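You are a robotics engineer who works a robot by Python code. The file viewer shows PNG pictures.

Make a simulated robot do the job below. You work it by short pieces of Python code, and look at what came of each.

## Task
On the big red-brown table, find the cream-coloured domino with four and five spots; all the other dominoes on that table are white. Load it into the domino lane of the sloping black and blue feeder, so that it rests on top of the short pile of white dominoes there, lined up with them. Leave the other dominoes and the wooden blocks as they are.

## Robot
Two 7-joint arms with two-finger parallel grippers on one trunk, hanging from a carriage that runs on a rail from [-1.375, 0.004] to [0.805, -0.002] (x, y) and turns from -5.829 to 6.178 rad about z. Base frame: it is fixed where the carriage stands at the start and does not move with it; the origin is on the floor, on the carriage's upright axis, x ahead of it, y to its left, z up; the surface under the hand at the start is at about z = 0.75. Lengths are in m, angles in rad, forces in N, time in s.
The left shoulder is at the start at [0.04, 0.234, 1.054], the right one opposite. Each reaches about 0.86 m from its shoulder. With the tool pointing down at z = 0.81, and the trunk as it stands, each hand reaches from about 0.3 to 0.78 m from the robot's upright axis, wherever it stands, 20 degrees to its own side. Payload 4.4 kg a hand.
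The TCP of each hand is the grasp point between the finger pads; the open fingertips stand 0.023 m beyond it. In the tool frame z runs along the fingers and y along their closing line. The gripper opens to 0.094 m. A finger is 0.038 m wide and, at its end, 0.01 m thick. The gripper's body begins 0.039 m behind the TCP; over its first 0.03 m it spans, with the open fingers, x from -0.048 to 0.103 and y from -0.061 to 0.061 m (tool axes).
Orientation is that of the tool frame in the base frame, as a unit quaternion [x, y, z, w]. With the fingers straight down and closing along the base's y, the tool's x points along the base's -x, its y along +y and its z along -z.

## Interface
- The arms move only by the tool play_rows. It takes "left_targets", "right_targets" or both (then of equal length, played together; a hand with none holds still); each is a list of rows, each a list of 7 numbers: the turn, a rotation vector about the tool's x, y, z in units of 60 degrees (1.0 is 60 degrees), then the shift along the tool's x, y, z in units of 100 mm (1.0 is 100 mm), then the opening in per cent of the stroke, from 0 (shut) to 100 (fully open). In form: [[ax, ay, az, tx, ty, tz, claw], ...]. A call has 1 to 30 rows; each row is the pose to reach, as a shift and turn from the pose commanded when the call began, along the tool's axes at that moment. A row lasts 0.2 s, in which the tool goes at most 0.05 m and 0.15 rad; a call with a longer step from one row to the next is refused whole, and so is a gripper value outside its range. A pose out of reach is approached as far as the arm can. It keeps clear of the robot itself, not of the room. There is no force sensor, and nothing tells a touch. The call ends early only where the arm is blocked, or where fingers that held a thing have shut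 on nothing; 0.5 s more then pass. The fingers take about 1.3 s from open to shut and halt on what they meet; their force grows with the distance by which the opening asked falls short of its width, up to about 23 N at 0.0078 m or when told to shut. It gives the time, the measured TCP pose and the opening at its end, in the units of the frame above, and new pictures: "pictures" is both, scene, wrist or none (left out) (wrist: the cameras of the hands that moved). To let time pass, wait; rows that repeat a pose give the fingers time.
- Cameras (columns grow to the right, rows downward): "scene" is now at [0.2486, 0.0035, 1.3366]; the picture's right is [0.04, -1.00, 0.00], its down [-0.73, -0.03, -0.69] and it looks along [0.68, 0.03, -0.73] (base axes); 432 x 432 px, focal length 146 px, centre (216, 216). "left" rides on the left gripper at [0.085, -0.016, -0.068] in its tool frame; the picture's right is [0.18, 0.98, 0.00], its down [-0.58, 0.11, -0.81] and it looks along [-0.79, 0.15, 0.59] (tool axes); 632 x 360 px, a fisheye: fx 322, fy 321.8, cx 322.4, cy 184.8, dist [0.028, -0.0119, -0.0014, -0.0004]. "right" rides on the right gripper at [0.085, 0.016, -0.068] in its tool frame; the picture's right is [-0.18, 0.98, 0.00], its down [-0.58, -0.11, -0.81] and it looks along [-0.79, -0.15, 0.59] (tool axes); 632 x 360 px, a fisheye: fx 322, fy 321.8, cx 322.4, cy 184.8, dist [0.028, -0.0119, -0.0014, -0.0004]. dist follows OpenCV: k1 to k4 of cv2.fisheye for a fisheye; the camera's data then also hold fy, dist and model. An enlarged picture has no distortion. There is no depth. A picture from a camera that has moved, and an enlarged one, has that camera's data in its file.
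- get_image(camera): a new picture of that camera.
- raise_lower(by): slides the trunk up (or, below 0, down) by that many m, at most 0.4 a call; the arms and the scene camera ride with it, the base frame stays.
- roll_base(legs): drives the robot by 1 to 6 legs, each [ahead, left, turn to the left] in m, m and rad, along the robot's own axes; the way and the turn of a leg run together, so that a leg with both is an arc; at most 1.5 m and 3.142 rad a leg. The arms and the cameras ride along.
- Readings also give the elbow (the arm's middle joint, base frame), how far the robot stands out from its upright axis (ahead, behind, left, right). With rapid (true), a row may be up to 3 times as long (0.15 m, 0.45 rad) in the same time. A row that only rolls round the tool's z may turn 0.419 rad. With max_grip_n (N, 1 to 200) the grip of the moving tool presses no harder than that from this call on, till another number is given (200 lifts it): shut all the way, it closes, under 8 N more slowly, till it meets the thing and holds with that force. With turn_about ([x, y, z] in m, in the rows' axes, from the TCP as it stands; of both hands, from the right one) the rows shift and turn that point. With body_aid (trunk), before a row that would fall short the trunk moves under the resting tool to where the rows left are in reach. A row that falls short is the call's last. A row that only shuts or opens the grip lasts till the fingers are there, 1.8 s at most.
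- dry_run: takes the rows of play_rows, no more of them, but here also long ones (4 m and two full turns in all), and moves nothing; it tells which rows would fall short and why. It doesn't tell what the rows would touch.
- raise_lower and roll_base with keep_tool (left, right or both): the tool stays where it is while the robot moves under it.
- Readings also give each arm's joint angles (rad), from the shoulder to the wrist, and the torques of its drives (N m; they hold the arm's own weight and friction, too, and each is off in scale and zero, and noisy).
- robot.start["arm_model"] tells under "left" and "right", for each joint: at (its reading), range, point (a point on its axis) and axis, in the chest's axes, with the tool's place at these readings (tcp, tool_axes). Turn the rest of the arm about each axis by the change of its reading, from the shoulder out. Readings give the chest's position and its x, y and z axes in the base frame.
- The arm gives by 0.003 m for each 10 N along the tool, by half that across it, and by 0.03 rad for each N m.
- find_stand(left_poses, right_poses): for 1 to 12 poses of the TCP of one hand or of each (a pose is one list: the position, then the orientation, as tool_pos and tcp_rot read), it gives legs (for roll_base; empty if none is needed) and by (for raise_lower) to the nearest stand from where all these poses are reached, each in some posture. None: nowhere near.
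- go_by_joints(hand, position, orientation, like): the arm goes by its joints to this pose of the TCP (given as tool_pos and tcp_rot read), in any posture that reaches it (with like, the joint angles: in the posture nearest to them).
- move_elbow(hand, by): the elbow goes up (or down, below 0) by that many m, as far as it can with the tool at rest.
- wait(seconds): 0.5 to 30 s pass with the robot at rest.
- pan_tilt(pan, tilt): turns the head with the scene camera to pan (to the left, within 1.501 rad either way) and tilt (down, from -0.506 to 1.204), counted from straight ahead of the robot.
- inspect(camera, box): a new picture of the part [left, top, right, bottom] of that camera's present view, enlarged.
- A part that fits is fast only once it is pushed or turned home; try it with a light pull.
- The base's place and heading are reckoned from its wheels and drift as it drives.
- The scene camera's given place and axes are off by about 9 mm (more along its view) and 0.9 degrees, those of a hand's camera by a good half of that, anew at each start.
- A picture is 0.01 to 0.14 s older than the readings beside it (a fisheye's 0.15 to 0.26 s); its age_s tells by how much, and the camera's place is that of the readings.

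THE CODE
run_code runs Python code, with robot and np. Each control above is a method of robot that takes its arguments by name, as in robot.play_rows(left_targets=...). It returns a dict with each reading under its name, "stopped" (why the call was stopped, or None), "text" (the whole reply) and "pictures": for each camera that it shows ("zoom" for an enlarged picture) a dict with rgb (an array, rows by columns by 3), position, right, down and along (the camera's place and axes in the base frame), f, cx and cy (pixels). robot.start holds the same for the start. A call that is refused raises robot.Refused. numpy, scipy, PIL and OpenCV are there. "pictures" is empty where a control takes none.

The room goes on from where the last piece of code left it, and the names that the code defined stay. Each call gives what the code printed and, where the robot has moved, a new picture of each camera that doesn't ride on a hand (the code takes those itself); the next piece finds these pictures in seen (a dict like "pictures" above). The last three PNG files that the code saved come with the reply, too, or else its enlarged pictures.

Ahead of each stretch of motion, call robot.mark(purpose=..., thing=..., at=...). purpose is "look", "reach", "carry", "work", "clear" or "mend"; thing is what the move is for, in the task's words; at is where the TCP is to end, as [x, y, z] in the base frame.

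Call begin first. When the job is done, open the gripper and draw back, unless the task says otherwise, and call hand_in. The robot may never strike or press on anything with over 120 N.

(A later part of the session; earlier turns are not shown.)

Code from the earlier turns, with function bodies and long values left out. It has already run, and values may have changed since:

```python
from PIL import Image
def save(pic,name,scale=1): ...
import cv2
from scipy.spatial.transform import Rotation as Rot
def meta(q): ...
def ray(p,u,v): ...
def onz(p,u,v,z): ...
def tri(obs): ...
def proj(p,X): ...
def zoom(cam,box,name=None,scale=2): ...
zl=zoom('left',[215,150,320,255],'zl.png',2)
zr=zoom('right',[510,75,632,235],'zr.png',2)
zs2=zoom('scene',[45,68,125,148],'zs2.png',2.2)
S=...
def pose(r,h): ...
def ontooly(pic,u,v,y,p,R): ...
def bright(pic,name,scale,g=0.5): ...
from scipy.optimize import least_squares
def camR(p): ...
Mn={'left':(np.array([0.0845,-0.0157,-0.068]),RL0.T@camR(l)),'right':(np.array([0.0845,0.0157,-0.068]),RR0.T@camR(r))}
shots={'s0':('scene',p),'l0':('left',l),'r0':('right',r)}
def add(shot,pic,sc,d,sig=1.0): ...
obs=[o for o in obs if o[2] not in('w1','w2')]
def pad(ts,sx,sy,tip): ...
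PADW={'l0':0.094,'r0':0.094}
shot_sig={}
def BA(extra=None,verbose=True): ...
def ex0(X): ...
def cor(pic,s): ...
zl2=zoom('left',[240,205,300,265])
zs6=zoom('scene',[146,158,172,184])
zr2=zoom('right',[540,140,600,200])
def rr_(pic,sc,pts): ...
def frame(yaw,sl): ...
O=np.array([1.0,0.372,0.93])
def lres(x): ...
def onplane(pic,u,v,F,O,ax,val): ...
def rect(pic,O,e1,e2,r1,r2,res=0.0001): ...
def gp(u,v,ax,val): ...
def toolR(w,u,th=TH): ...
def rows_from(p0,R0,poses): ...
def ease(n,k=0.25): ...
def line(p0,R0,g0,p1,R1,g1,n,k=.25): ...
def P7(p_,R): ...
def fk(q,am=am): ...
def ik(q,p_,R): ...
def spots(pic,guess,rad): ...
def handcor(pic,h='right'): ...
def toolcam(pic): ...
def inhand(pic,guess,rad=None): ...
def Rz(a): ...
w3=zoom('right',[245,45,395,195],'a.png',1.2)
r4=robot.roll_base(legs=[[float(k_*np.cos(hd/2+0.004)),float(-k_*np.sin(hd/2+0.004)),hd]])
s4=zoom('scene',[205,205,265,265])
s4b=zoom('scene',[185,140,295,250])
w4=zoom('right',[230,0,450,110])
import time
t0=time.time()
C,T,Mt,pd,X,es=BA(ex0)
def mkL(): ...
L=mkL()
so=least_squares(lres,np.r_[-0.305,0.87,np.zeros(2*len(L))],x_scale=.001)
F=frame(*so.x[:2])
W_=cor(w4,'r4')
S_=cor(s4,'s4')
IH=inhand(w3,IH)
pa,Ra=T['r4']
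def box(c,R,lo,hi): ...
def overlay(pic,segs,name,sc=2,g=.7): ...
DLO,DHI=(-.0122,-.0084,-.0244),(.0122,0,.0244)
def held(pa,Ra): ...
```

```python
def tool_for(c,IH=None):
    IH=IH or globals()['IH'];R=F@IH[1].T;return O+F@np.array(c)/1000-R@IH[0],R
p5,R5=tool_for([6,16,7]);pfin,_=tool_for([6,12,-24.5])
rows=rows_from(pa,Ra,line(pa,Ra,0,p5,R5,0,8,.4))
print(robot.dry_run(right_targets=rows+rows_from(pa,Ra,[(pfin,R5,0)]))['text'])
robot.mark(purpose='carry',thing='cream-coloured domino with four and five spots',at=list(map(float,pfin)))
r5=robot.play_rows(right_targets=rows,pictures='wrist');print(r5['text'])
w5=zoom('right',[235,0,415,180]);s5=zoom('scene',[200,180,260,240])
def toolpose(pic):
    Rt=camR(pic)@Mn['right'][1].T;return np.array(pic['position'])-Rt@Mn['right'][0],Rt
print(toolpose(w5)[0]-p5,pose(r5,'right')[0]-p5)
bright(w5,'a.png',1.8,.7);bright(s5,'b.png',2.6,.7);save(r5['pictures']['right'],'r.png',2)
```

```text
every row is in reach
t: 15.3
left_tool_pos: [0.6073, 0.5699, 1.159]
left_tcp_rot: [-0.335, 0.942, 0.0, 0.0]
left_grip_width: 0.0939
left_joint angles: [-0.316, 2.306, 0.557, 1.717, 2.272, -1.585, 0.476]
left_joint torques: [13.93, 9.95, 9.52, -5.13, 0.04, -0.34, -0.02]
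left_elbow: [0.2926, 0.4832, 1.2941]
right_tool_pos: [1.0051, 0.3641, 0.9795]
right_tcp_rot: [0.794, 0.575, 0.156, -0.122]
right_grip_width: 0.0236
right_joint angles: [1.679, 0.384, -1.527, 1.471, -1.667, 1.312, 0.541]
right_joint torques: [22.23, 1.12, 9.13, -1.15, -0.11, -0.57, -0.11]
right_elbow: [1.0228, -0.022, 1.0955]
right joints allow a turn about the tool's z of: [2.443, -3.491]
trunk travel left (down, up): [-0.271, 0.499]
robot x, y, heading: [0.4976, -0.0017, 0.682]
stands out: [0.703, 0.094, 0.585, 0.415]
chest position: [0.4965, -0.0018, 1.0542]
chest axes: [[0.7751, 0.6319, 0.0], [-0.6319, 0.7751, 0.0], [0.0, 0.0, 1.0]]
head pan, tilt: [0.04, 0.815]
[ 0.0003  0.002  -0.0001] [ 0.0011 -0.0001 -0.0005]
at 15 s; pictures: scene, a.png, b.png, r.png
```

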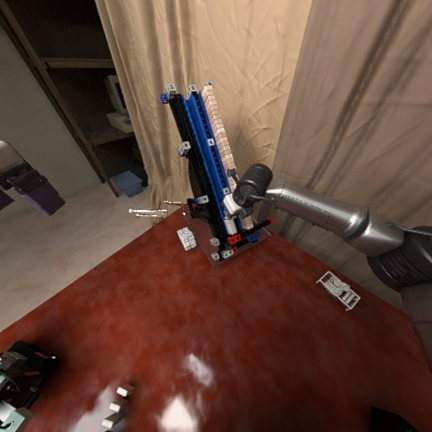

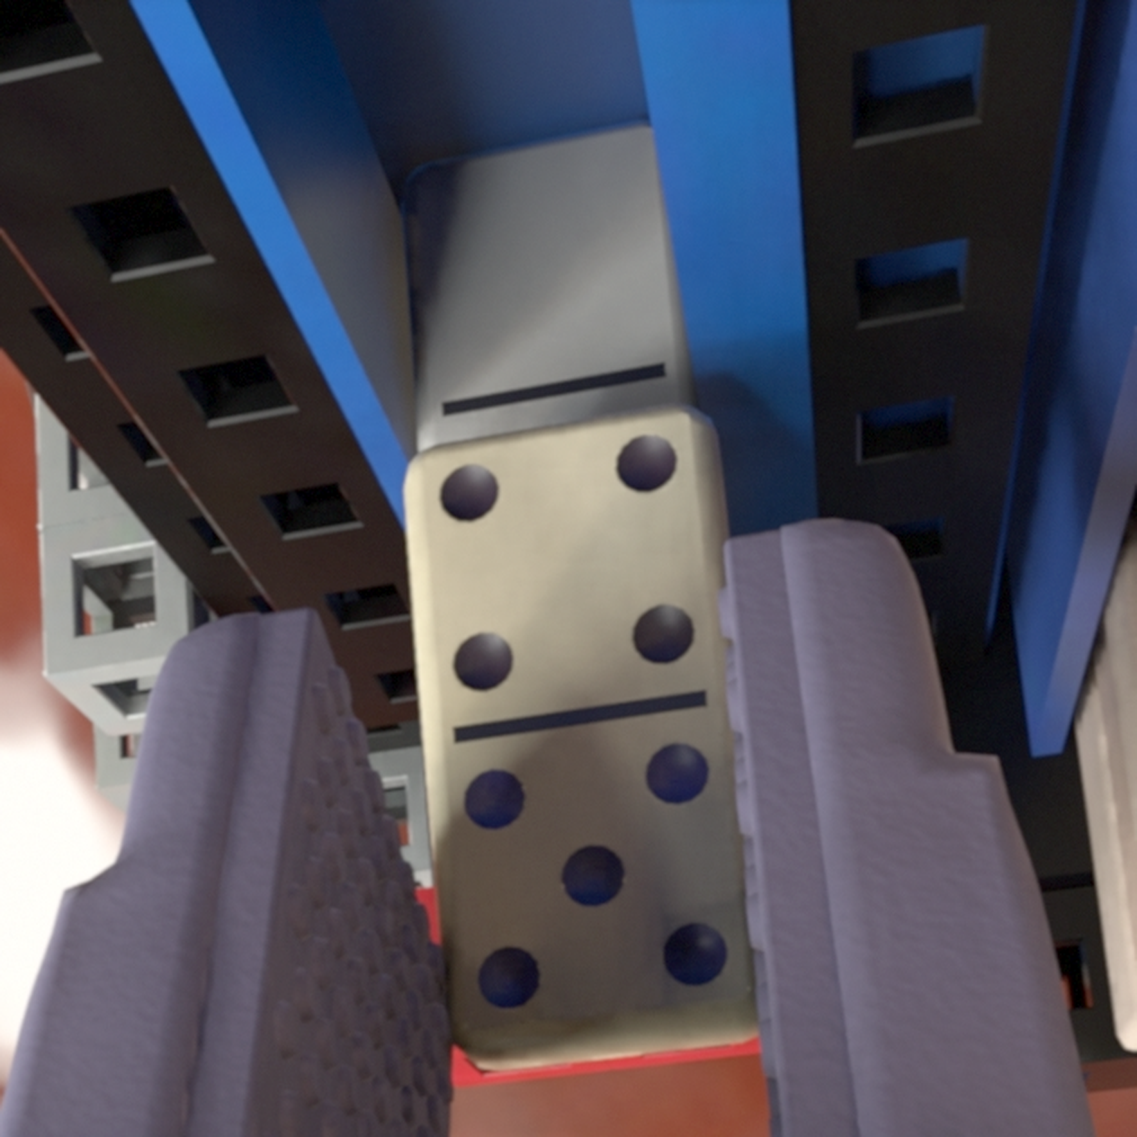

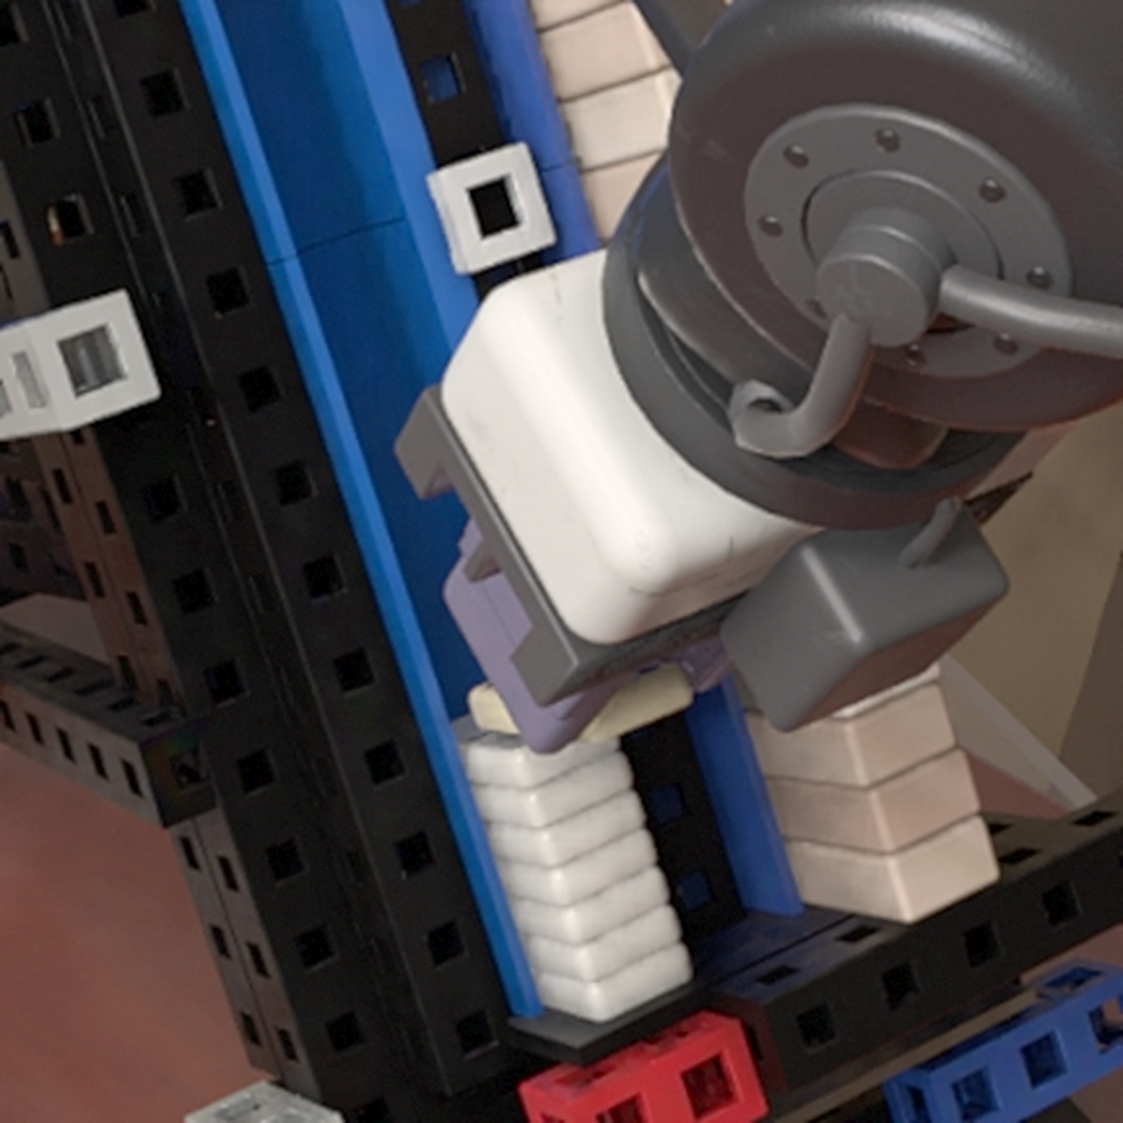

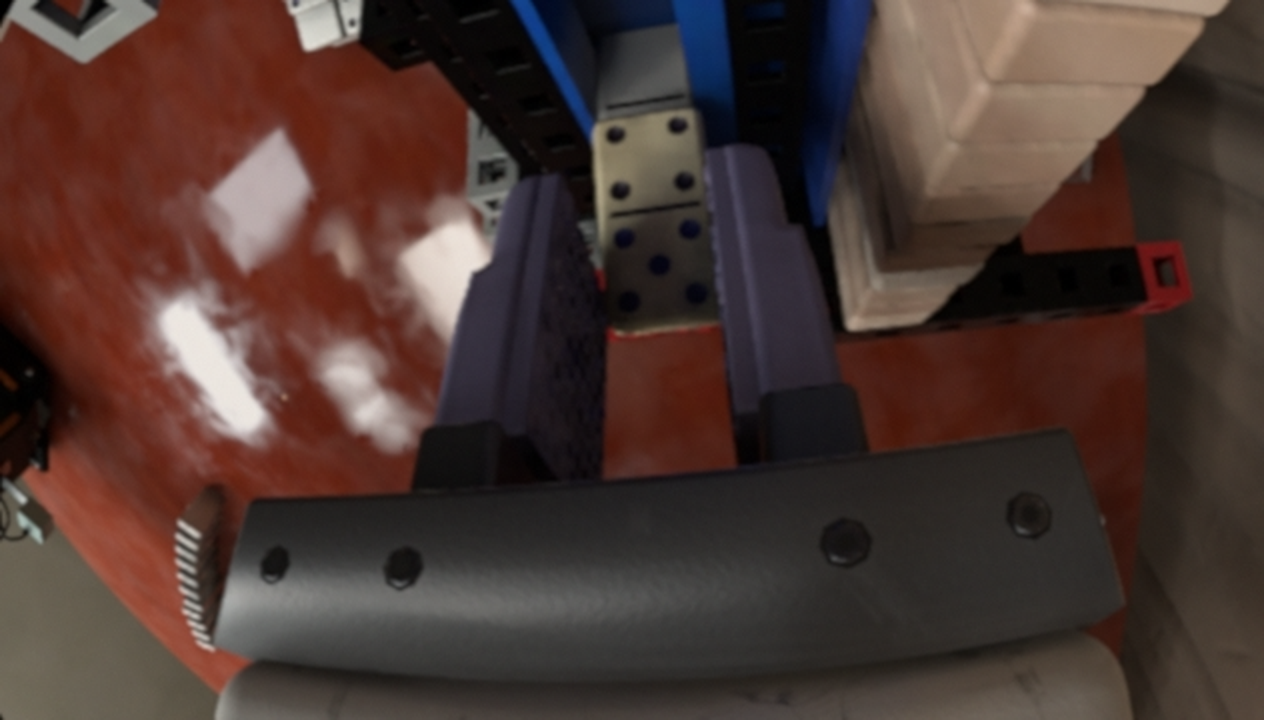

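```python
shots['r5']=('right',meta(w5));shots['s5']=('scene',meta(s5));PADW['r5']=0.0236
shot_sig['r5']=[.002,.002,.001,.002,.002,.005];shot_sig['s5']=[.001,.001,.001,.0015,.0015,.002];shot_sig['r4']=shot_sig['r5']
add('r5',w5,1.8,{'m1':(443,408.5),'m2':(665,370),'bw1':(1032,756),'bw2':(1063,753),'g5':(44,675)},1.2)
add('r4',w4,1.8,{'m1':(318,3),'g5':(38,388)},1.5)
add('s4',s4,2.6,{'m1':(383,272),'m2':(450,240),'g5':(163,685)},1.5)
add('l0',zl2,1.8,{'m1':(750,639),'m2':(713,674)},2.5)
add('s5',s5,2.6,{'r1':(518,1086),'r6':(740,1021),'bw1':(790,916),'bw2':(803,909),'nw1':(541,1013),'nw2':(514,1013),'bp':(581,1051),'t1':(161,397),'t2':(126,289)})
C,T,Mt,pd,X,es=BA(ex0);print(Mt['right'])
V_=cor(w5,'r5');L=mkL()
L['nearwall_inner_top']+=rr_(V_,1.8,[(187,0),(408,462)]*3);L['nearwall_outer_top']+=rr_(V_,1.8,[(130,0),(403,527)]*3)
L['farwall_inner_top']+=rr_(V_,1.8,[(631,0),(693,400)]*3);L['farwall_outer_top']+=rr_(V_,1.8,[(790,0),(818,515)]*3)
so=least_squares(lres,np.r_[-0.305,0.87,np.zeros(2*len(L))],x_scale=.001);print(np.degrees(so.x[:2]))
for i,k in enumerate(L):print(k,np.round(so.x[2+2*i:4+2*i]*1000,1))
F=frame(*so.x[:2])
for k in ('m1','m2'):print(k,F.T@(X[k]-O)*1000)
IH=inhand(w5,IH);pa,Ra=T['r5']
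print('held',F.T@(pa+Ra@IH[0]-O)*1000,np.degrees(Rot.from_matrix(F.T@Ra@IH[1]).as_rotvec()))
print('held line',[onplane(V_,a/1.8,b/1.8,Ra@IH[1],pa+Ra@IH[0],1,0) for a,b in [(455,735),(706,698)]])
print('pile',[onplane(V_,a/1.8,b/1.8,F,O,1,0.0026) for a,b in [(443,408.5),(665,370),(450,163),(630,128)]])
for nm,pts in [('near in',[(187,0),(408,462)]),('near out',[(130,0),(403,527)]),('far in',[(631,0),(693,400)]),('far out',[(790,0),(818,515)])]:print(nm,[onplane(V_,a/1.8,b/1.8,F,O,2,-0.0232) for a,b in pts])
print('floor near',[onplane(V_,a/1.8,b/1.8,F,O,2,-0.051) for a,b in [(316,0),(400,205)]])
for nm,c in [('finger low corner',(.019,0,.023)),('finger pile corner',(-.019,0,.023)),('rail corner',(.026,.047,-.039)),('cam',(.085,.03,-.058))]:print(nm,F.T@(pa+Ra@np.array(c)-O)*1000)
overlay(cor(s5,'s5'),held(pa,Ra),'a.png',2.6)
w5b=zoom('right',[400,0,620,220]);bright(w5b,'b.png',1.6,.8)
```

```text
cost 39.104836918599744 n 178
[[-0.0076 -0.0061  0.0105  0.0091  0.0066 -0.015 ]
 [ 0.0033 -0.0045 -0.009  -0.0042  0.0037  0.001 ]
 [-0.0015  0.0017  0.003  -0.0023  0.0003  0.0028]]
s0 [ 0.0001  0.     -0.0001  0.0003 -0.0002  0.0002]
l0 [-0.0001  0.0005  0.0003  0.0003 -0.0002  0.0001]
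r0 [ 0.0003  0.     -0.0001  0.     -0.0007  0.0002]
r1 [-0.0003 -0.0003  0.0001  0.0002 -0.0001  0.0003]
s1 [ 0.0001  0.0002  0.      0.0001 -0.0002  0.0001]
r4 [-0.0006  0.0001 -0.001   0.001   0.0002  0.0032]
s4 [ 0.0002  0.0002 -0.     -0.0003 -0.0003  0.0005]
r5 [ 0.0009 -0.003   0.0002 -0.0002  0.0001  0.0005]
s5 [-0.0001 -0.0002  0.0002 -0.0004 -0.     -0.0003]
(array([ 0.0814,  0.0136, -0.0676]), array([[-0.1838, -0.5791, -0.7943],
       [ 0.983 , -0.1101, -0.1472],
       [-0.0022, -0.8078,  0.5894]]))
[-17.9076  49.8073]
nearwall_outer_base [-11.  -31.7]
nearwall_inner_top [ -7.8 -24.7]
nearwall_outer_top [-10.8 -24.7]
farwall_inner_top [ 17.5 -23.5]
farwall_outer_top [ 27.  -22.9]
floor_far [ 20.9 -53.1]
blockwall_top [ 51.6 -11.7]
block_top_near [54.  22.6]
block_top_far [76.7 23.1]
dom_top_far [18.  -3.7]
dom_top_near [-6.1 -3.1]
m1 [ -3.3966   3.7571 -26.7324]
m2 [ 15.3201   2.791  -27.331 ]
inhand delta mm [-0.9508 -0.1194  1.0862] deg [-0.0975  1.3602 -0.1254] rms 0.3516328707786373
held [ 7.2254 14.322   7.0414] [ 1.4621  0.0509 -0.0764]
held line [array([-9.4674,  0.    , -0.1578]), array([ 9.4624,  0.    , -0.1308])]
pile [array([ -3.6741,   2.6   , -27.5448]), array([ 15.3306,   2.6   , -27.4142]), array([ -1.4645,   2.6   , -50.5047]), array([ 14.3477,   2.6   , -50.3532])]
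near in [array([ -7.0018,  52.0851, -23.2   ]), array([ -7.0269,   2.6194, -23.2   ])]
near out [array([-10.1172,  52.9217, -23.2   ]), array([-10.1508,  -7.3631, -23.2   ])]
far in [array([ 17.9221,  45.3922, -23.2   ]), array([ 17.4605,   4.3024, -23.2   ])]
far out [array([ 27.1406,  42.9168, -23.2   ]), array([ 26.9401, -17.2611, -23.2   ])]
floor near [array([ -7.486 ,  21.5492, -51.    ]), array([ -7.1205,  -1.8132, -51.    ])]
finger low corner [ 7.607  40.4012  8.4356]
finger pile corner [ 7.2158  6.5066 25.6112]
rail corner [55.5584 73.9235 60.1939]
cam [ 39.4402 135.4002  50.6119]
at 15 s; pictures: a.png, b.png
```

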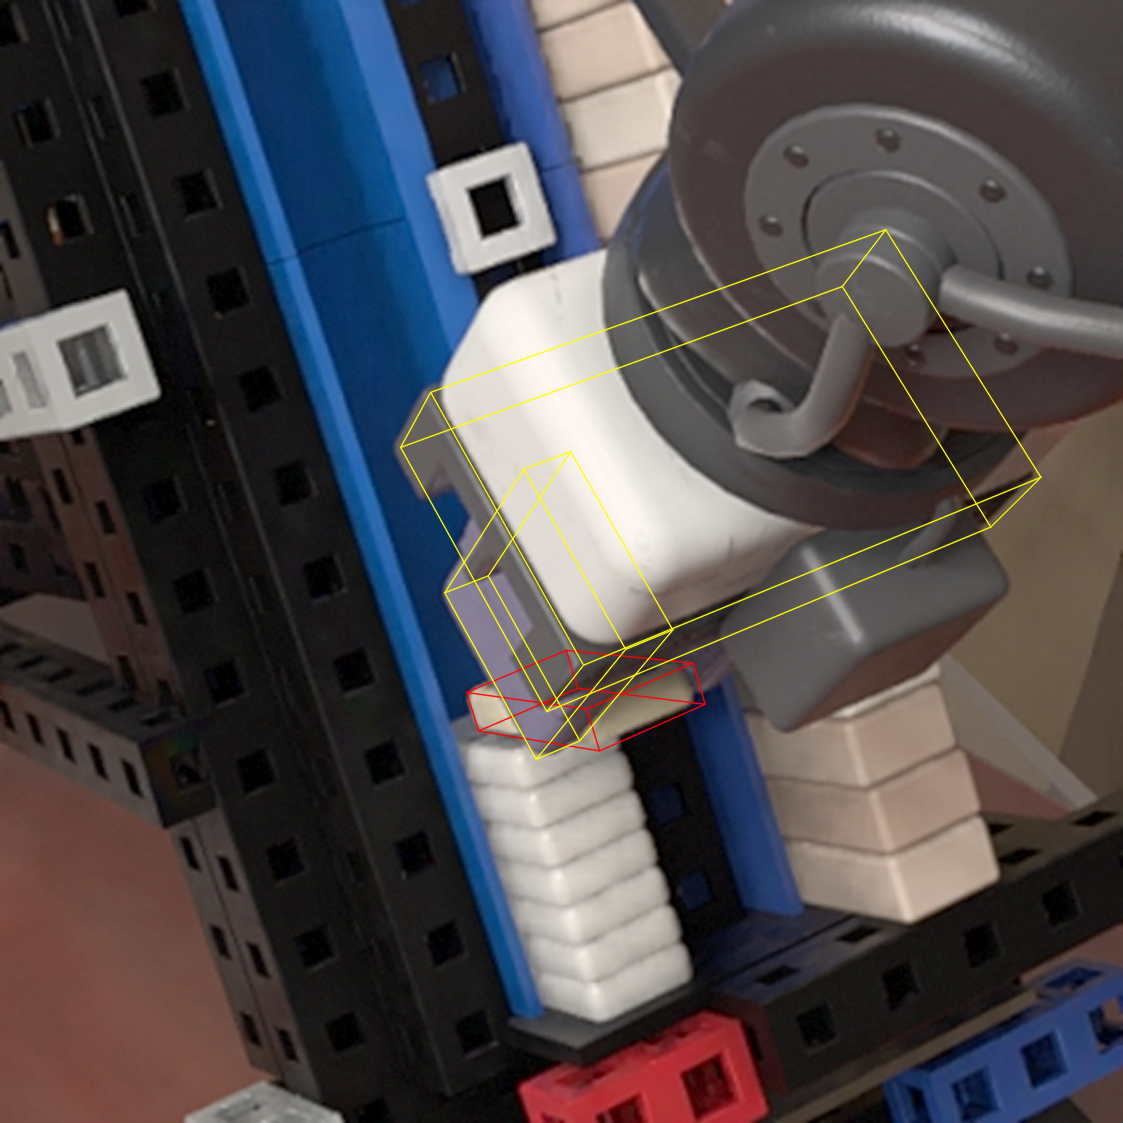

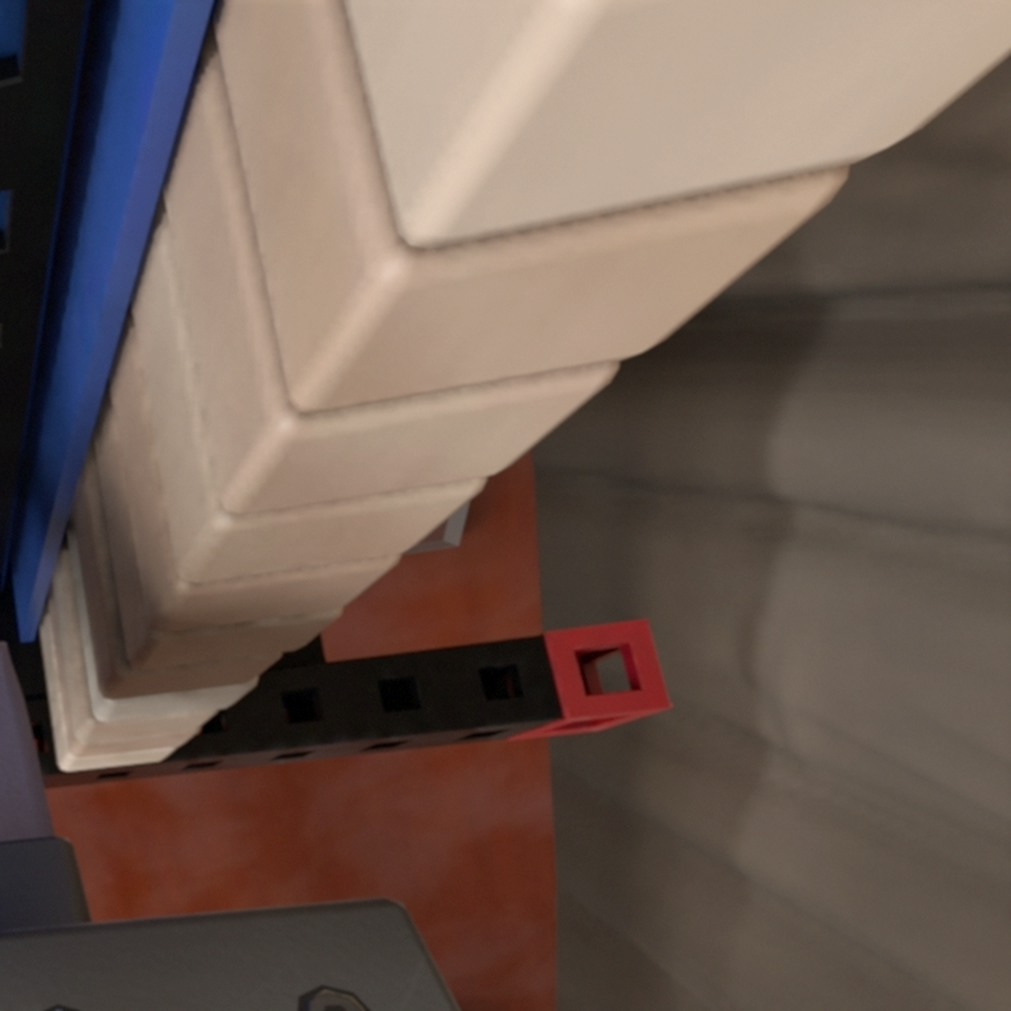

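```python
def step(d,n=3,g0=0,g1=0,pictures='wrist'):
    return robot.play_rows(right_targets=rows_from(pa,Ra,line(pa,Ra,g0,pa+F@np.array(d)/1000,Ra,g1,n,.4)),pictures=pictures)
r6=step([-1.9,-0.4,-4.0],2);print(r6['stopped'],F.T@(pose(r6,'right')[0]-pose(r5,'right')[0])*1000,r6['right_joint torques'])
w6=zoom('right',[235,0,415,180]);s6=zoom('scene',[200,180,260,240])
bright(w6,'a.png',1.8,.7)
from scipy.ndimage import map_coordinates,gaussian_filter1d
def edge(pic,P0,P1,ch,sign,n=15,w=9):
    a=np.asarray(pic['rgb']).astype(float)@np.array(ch,float);d=(P1-P0)/np.linalg.norm(P1-P0);nr=np.array([d[1],-d[0]]);out=[]
    tt=np.arange(-w,w+.01,.1)
    for t in np.linspace(0,1,n):
        c=P0+(P1-P0)*t;pr=0
        for j in (-2,-1,0,1,2):
            Q=c+j*d+tt[:,None]*nr-.5;pr=pr+map_coordinates(a,[Q[:,1],Q[:,0]],order=1,mode='nearest')
        g=gaussian_filter1d(pr,10,order=1)*sign;out.append(c+tt[np.argmax(g)]*nr)
    return np.array(out)
def camat(pic,pa,Ra):
    q=dict(pic);q['position']=pa+Ra@Mt['right'][0];q['right'],q['down'],q['along']=(Ra@Mt['right'][1]).T;return q
Wf=lambda c:O+F@np.array(c)/1000
# lines in the feeder frame (mm), colour weights, sign
LN={'near_in':[(-7.5,48,-24),(-7.5,12,-24),(0,0,1),-1],'near_out':[(-10.6,48,-24),(-10.6,8,-24),(0,0,1),1],'far_in':[(17.9,42,-24),(17.7,14,-24),(-1,0,1),1],'far_out':[(27.2,40,-24),(27.1,0,-24),(0,0,1),-1],
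'mid':[(-2,2.8,-28),(14,2.8,-27.9),(1,1,0),1],'e1':[(-3.67,2.8,-27.6),(-3.67,2.8,-27.2),(1,1,0),-1],'e2':[(15.33,2.8,-27.5),(15.33,2.8,-27.1),(1,1,0),1]}
def meas(pic,pa,Ra,keys,w=9):
    q=camat(pic,pa,Ra);return {k:edge(pic,proj(q,Wf(LN[k][0])),proj(q,Wf(LN[k][1])),LN[k][2],LN[k][3],3 if k[0]=='e' else 12,w) for k in keys}
def report(pic,pa,Ra,keys,w=9):
    m=meas(pic,pa,Ra,keys,w);q=camat(pic,pa,Ra)
    for k,v in m.items():
        P_=np.array([onplane(q,*x,F,O,*((2,-.024) if '_' in k else (1,.0028))) for x in v]);print(k,P_[0].round(2),np.median(P_,0).round(2),P_[-1].round(2))
print('before');report(w5,pa,Ra,LN)
p6=pa+F@np.array([-1.9,-.4,-4])/1000
print('after, if the step was exact');report(w6,p6,Ra,LN,12)
```

```text
None [-3.335  -1.6992 -3.8769] [21.65, 1.34, 8.75, -0.57, -0.23, -0.64, -0.16]
before
near_in [ -7.31  48.05 -24.  ] [ -7.32  32.6  -24.  ] [ -7.32  12.07 -24.  ]
near_out [-10.46  48.04 -24.  ] [-10.47  31.12 -24.  ] [-10.47   8.06 -24.  ]
far_in [ 17.87  42.   -24.  ] [ 17.86  29.56 -24.  ] [ 17.85  13.99 -24.  ]
far_out [ 27.09  40.02 -24.  ] [ 27.09  23.05 -24.  ] [ 27.06   0.01 -24.  ]
mid [ -1.99   2.8  -27.9 ] [  6.07   2.8  -27.91] [ 14.     2.8  -27.92]
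e1 [ -3.64   2.8  -27.6 ] [ -3.64   2.8  -27.4 ] [ -3.64   2.8  -27.2 ]
e2 [ 15.37   2.8  -27.5 ] [ 15.37   2.8  -27.3 ] [ 15.37   2.8  -27.1 ]
after, if the step was exact
near_in [ -7.7   47.94 -24.  ] [ -7.72  32.5  -24.  ] [ -7.76  11.89 -24.  ]
near_out [-10.89  47.91 -24.  ] [-10.9   30.99 -24.  ] [-10.95   7.83 -24.  ]
far_in [ 17.79  42.01 -24.  ] [ 17.78  29.59 -24.  ] [ 17.74  14.   -24.  ]
far_out [ 27.15  40.01 -24.  ] [ 27.12  23.08 -24.  ] [ 27.07   0.01 -24.  ]
mid [ -2.     2.8  -28.05] [  6.01   2.8  -28.71] [ 13.9   2.8 -29.4]
e1 [ -1.83   2.8  -27.4 ] [ -5.52   2.8  -27.4 ] [ -5.52   2.8  -27.4 ]
e2 [ 15.68   2.8  -27.47] [ 13.71   2.8  -27.44] [ 13.71   2.8  -27.23]
at 16 s; pictures: scene, a.png
```

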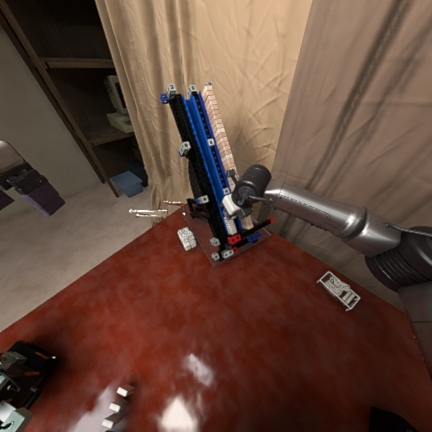

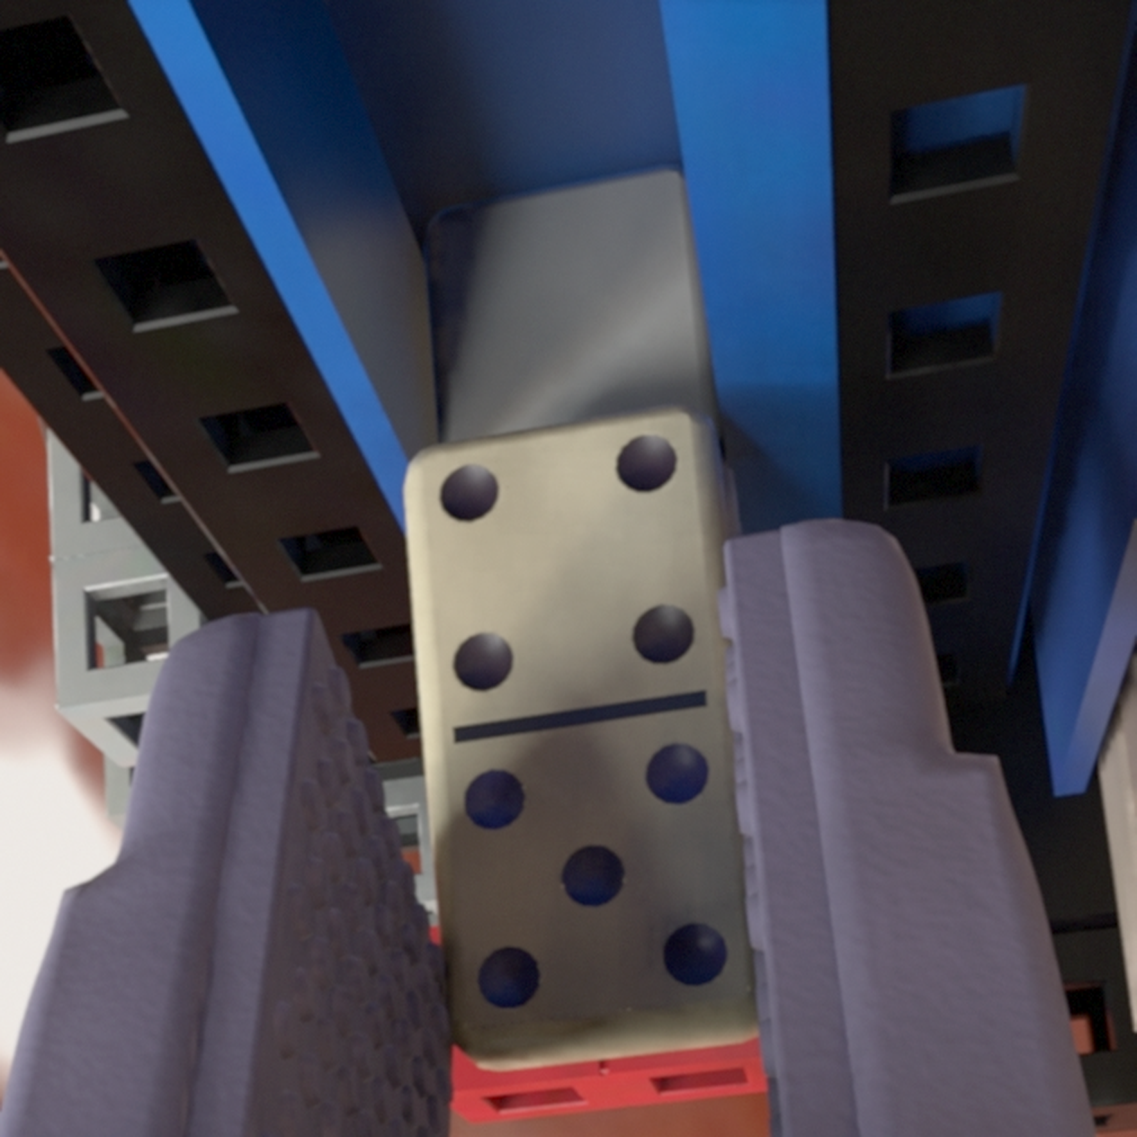

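```python
V5=camat(w5,*T['r5'])
fe=[((215,260),-31.7),((112,280),-31.7),((298,409),-31.7),((209,426),-31.7),((363,525),-31.7),((283,540),-31.7),((101,57),-31.7),((855,147),-23.5),((981,122),-23.5),((858,328),-23.5),((965,308),-23.5),((858,464),-23.5),((951,446),-23.5)]
FP=[Wf(onplane(V5,a/1.8,b/1.8,F,O,2,n_/1000)) for (a,b),n_ in fe]
for k,(a,b) in {'bw1':(1032,756),'g5':(44,675)}.items():
    o,d=ray(V5,a/1.8,b/1.8);FP.append(o+d*(d@(X[k]-o)))
def gray(pic):return (np.asarray(pic['rgb']).astype('f4').mean(2)/255)**.5
def track(pic,pa,Ra,ref=V5,FP=FP,hw=10,sr=12):
    for it in range(2):
        q=camat(pic,pa,Ra);ob=[]
        for W in FP:
            c=proj(q,W)
            if min(c)<hw+sr+1 or max(c)>631-hw-sr:continue
            nrm=F[:,2] if (F.T@(W-O))[1]>-.05 else F[:,1]
            ci=np.round(c).astype(int);yy,xx=np.mgrid[-hw:hw+1,-hw:hw+1]
            D=((ci[0]+xx+.5-q['cx'])/q['f'])[...,None]*q['right']+((ci[1]+yy+.5-q['cy'])/q['f'])[...,None]*q['down']+q['along']
            Wp=q['position']+D*(((W-q['position'])@nrm)/(D@nrm))[...,None]-ref['position'];z=Wp@ref['along']
            tp=cv2.remap(gray(ref),(ref['cx']+ref['f']*(Wp@ref['right'])/z-.5).astype('f4'),(ref['cy']+ref['f']*(Wp@ref['down'])/z-.5).astype('f4'),cv2.INTER_CUBIC)
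            m=cv2.matchTemplate(gray(pic)[ci[1]-hw-sr:ci[1]+hw+sr+1,ci[0]-hw-sr:ci[0]+hw+sr+1],tp,cv2.TM_CCOEFF_NORMED)
            j,i=np.unravel_index(m.argmax(),m.shape)
            if m.max()<.88 or min(i,j)<1 or max(i,j)>2*sr-1:continue
            dx=.5*(m[j,i-1]-m[j,i+1])/(m[j,i-1]-2*m[j,i]+m[j,i+1]);dy=.5*(m[j-1,i]-m[j+1,i])/(m[j-1,i]-2*m[j,i]+m[j+1,i])
            ob.append((W,c+[i-sr+dx,j-sr+dy]))
        def f(x):
            q=camat(pic,pa+x[:3],Rot.from_rotvec(x[3:]).as_matrix()@Ra)
            return np.r_[np.ravel([proj(q,W)-c for W,c in ob])/.4,x[:3]/.002,x[3:]/.008]
        so=least_squares(f,np.zeros(6),x_scale=.001,loss='soft_l1');pa=pa+so.x[:3];Ra=Rot.from_rotvec(so.x[3:]).as_matrix()@Ra
    print('tracked',len(ob),'rms px',np.sqrt(np.mean(so.fun[:-6]**2))*.4)
    return pa,Ra
def state(pa,Ra):
    print('held centre',F.T@(pa+Ra@IH[0]-O)*1000,'tip',F.T@(pa+Ra@(IH[0]+IH[1]@[0,-.0042,-.0244])-O)*1000,'rot',np.degrees(Rot.from_matrix(F.T@Ra@IH[1]).as_rotvec()))
    for nm,c in [('finger low corner',(.019,0,.023)),('finger pile corner',(-.019,0,.023)),('rail corner',(.026,.047,-.039))]:print(nm,F.T@(pa+Ra@np.array(c)-O)*1000)
pa,Ra=track(w6,p6,T['r5'][1]);inhand(w6,IH);state(pa,Ra);report(w6,pa,Ra,list(LN)[:4])
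```

```text
tracked 11 rms px 0.13371692156559578
inhand delta mm [-0.1167 -0.0209  0.1233] deg [-0.085   0.0968 -0.1114] rms 0.36886010365240973
held centre [ 5.3811 13.8016  2.0338] tip [  5.352   10.2519 -22.4693] rot [ 1.5235  0.055  -0.0827]
finger low corner [ 5.7657 39.8793  3.4558]
finger pile corner [ 5.3719  5.9664 20.5952]
rail corner [53.7244 73.3409 55.2466]
near_in [ -7.29  48.06 -24.  ] [ -7.31  32.64 -24.  ] [ -7.32  12.08 -24.  ]
near_out [-10.44  48.05 -24.  ] [-10.46  31.17 -24.  ] [-10.49   8.05 -24.  ]
far_in [ 17.89  42.   -24.  ] [ 17.88  29.58 -24.  ] [ 17.81  13.99 -24.  ]
far_out [ 27.13  40.02 -24.  ] [ 27.11  23.09 -24.  ] [ 27.03   0.02 -24.  ]
at 16 s; pictures: none, as the robot has not moved
```

```python
d7=[0,-0.7,-25.0]
r7=step(d7,7);print(r7['stopped'],r7['right_grip_width'],F.T@(pose(r7,'right')[0]-pose(r6,'right')[0])*1000,r7['right_joint torques'])
w7=zoom('right',[235,20,415,200]);s7=zoom('scene',[205,195,255,245])
bright(w7,'a.png',1.8,.7);bright(s7,'b.png',2.4,.7);save(r7['pictures']['right'],'r.png',2)
pa,Ra=track(w7,pa+F@np.array(d7)/1000,Ra,sr=16);IH7=inhand(w7,IH);state(pa,Ra);report(w7,pa,Ra,list(LN)[:4])
```

```text
None 0.0236 [  0.7032  -0.9955 -24.3888] [23.28, 2.17, 8.75, -0.85, 0.0, -0.59, -0.24]
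tracked 3 rms px 0.002869244259358761
inhand delta mm [ 1.4835 -0.0134 -1.5538] deg [ 2.5801 -1.989   3.9982] rms 3.7230894125986467
held centre [  4.7827  12.7791 -22.4356] tip [  4.8086   9.174  -46.9305] rot [ 1.3942 -0.0749 -0.09  ]
finger low corner [  5.1682  38.8599 -21.0715]
finger pile corner [ 4.7303  4.9858 -3.8566]
rail corner [53.015  72.4309 30.752 ]
near_in [ -7.21  48.18 -24.  ] [ -7.25  32.69 -24.  ] [ -7.92  11.64 -24.  ]
near_out [-10.32  48.18 -24.  ] [-10.33  31.76 -24.  ] [-10.4    8.19 -24.  ]
far_in [ 17.75  42.01 -24.  ] [ 17.16  29.69 -24.  ] [ 16.85  14.02 -24.  ]
far_out [ 27.06  40.05 -24.  ] [ 27.06  23.27 -24.  ] [ 26.44   0.27 -24.  ]
at 18 s; pictures: scene, a.png, b.png, r.png
```

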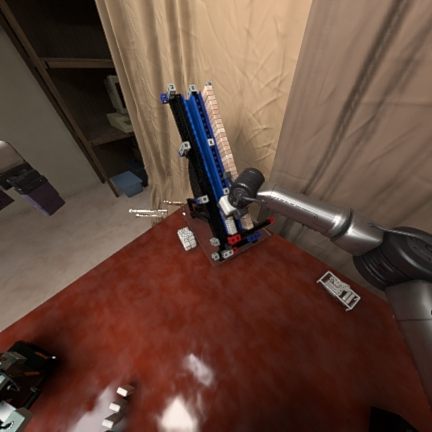

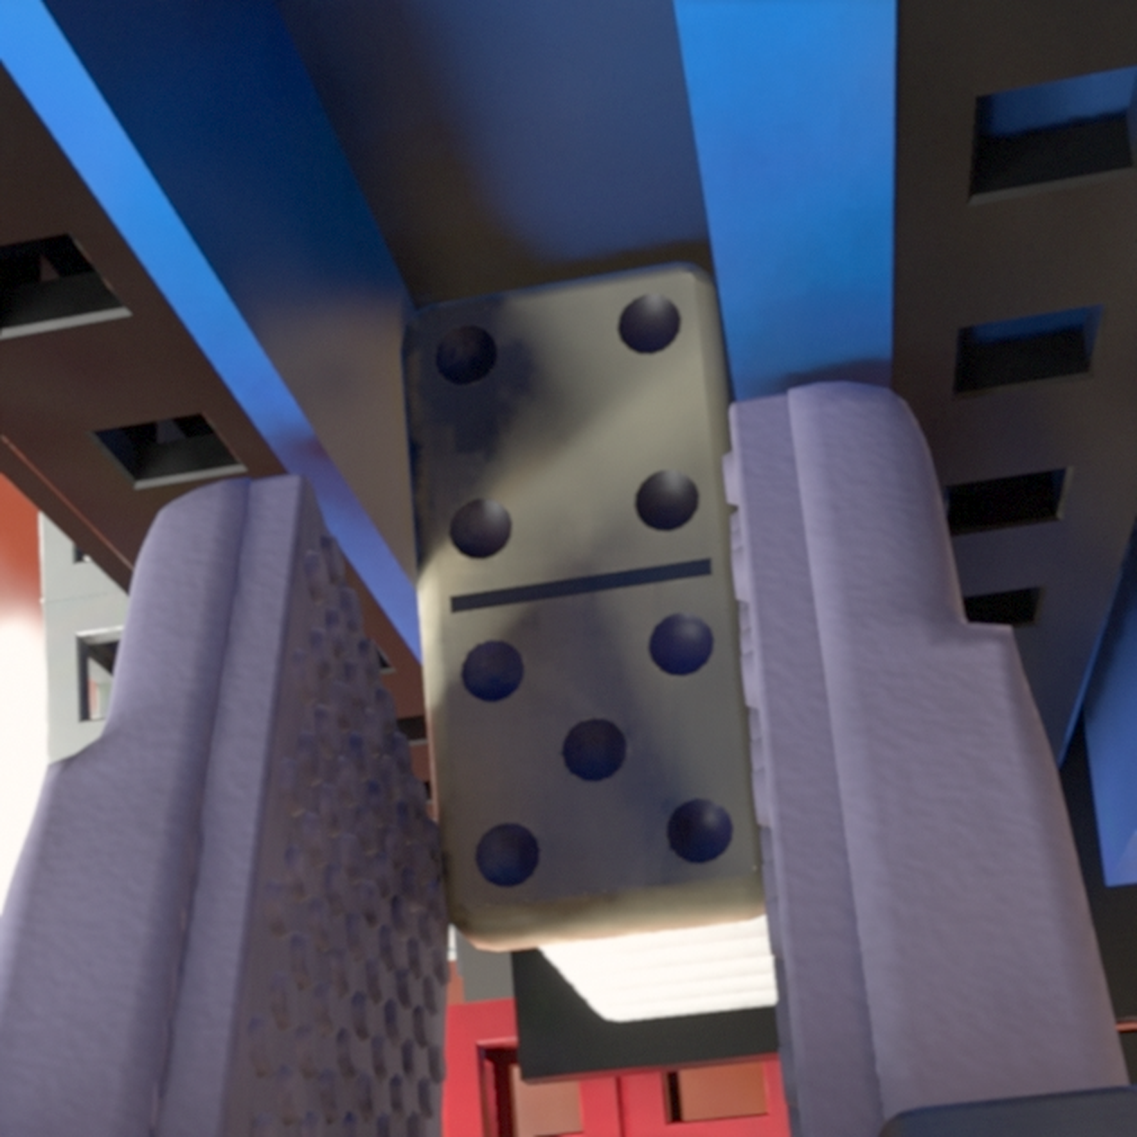

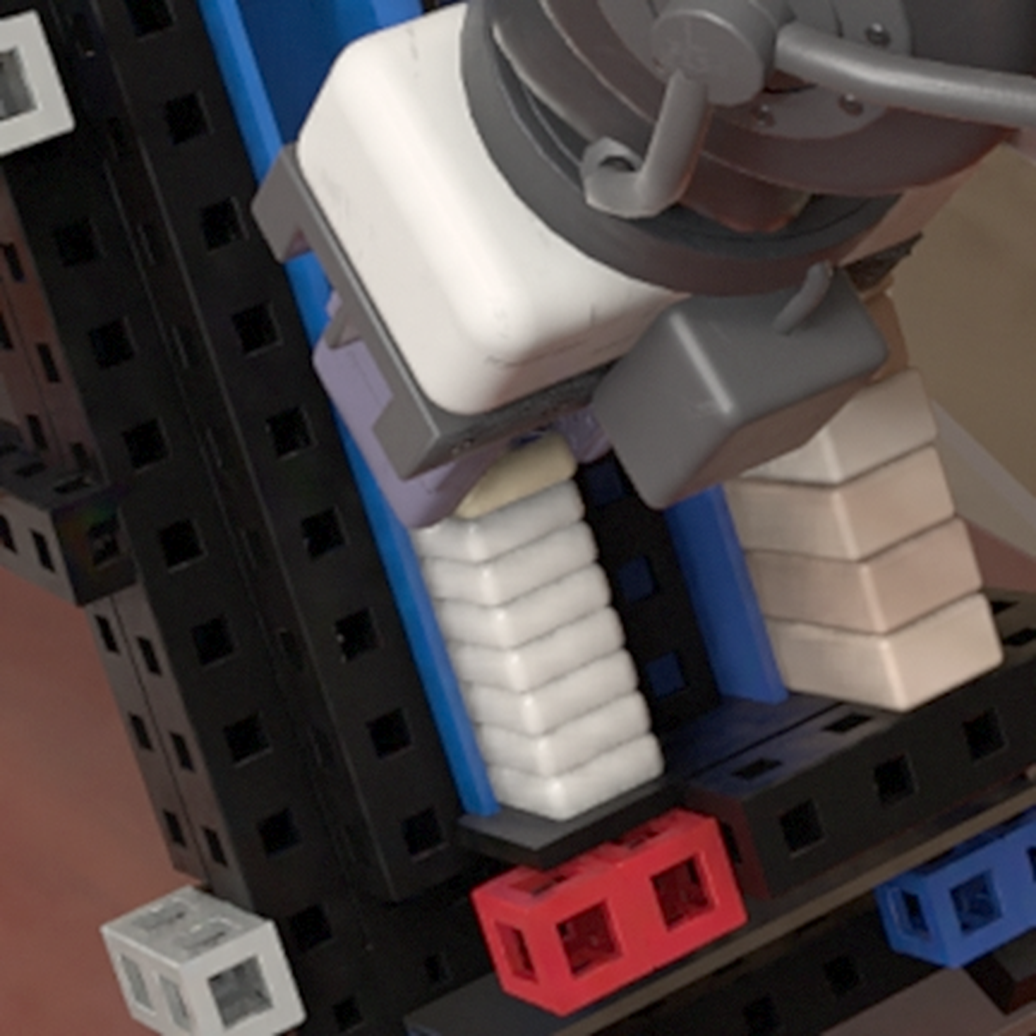

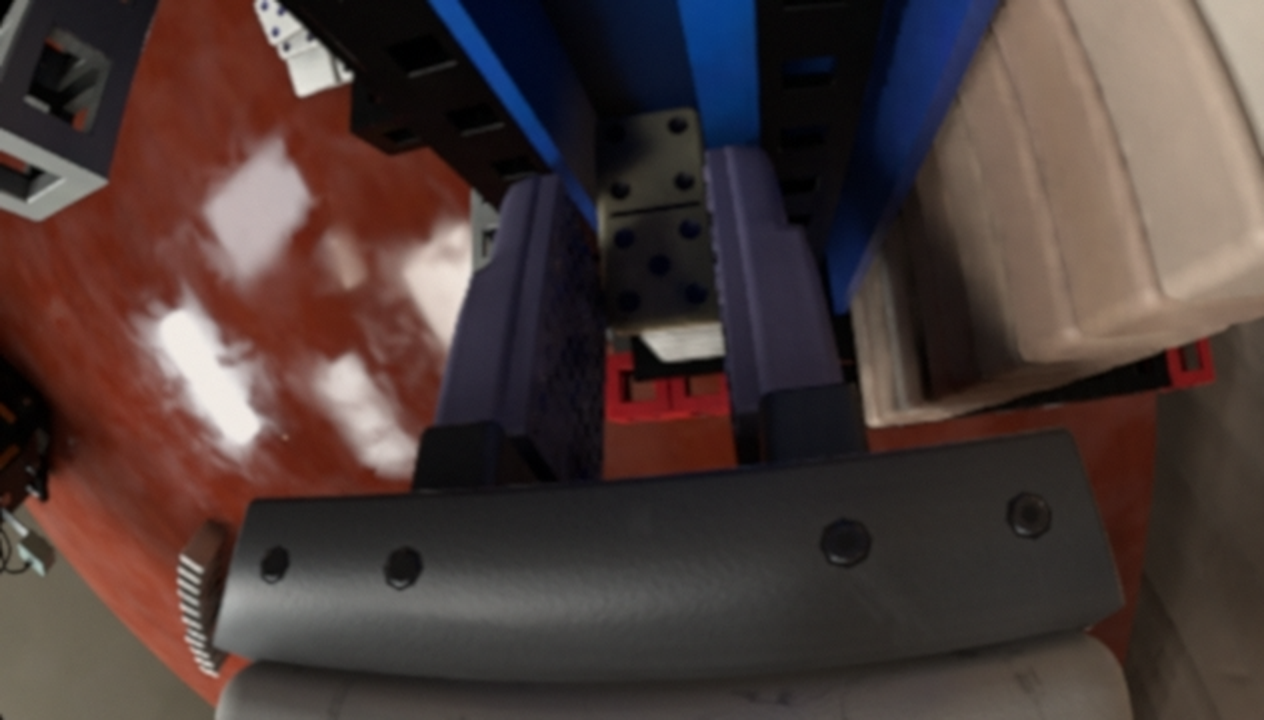

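```python
d8=np.array([0.2,-0.5,-1.7]);p8=pa+F@d8/1000
r8=robot.play_rows(right_targets=rows_from(pa,Ra,[(p8,Ra,0),(p8,Ra,36)]),pictures='wrist');print(r8['stopped'],r8['right_grip_width'],r8['right_joint torques'])
pa=p8
w8=zoom('right',[235,30,415,210]);s8=zoom('scene',[205,195,255,245])
bright(w8,'a.png',1.8,.7);bright(s8,'b.png',2.4,.7)
```

```text
None 0.0337 [22.66, 1.9, 8.87, -0.5, 0.01, -0.52, -0.19]
at 19 s; pictures: scene, a.png, b.png
```

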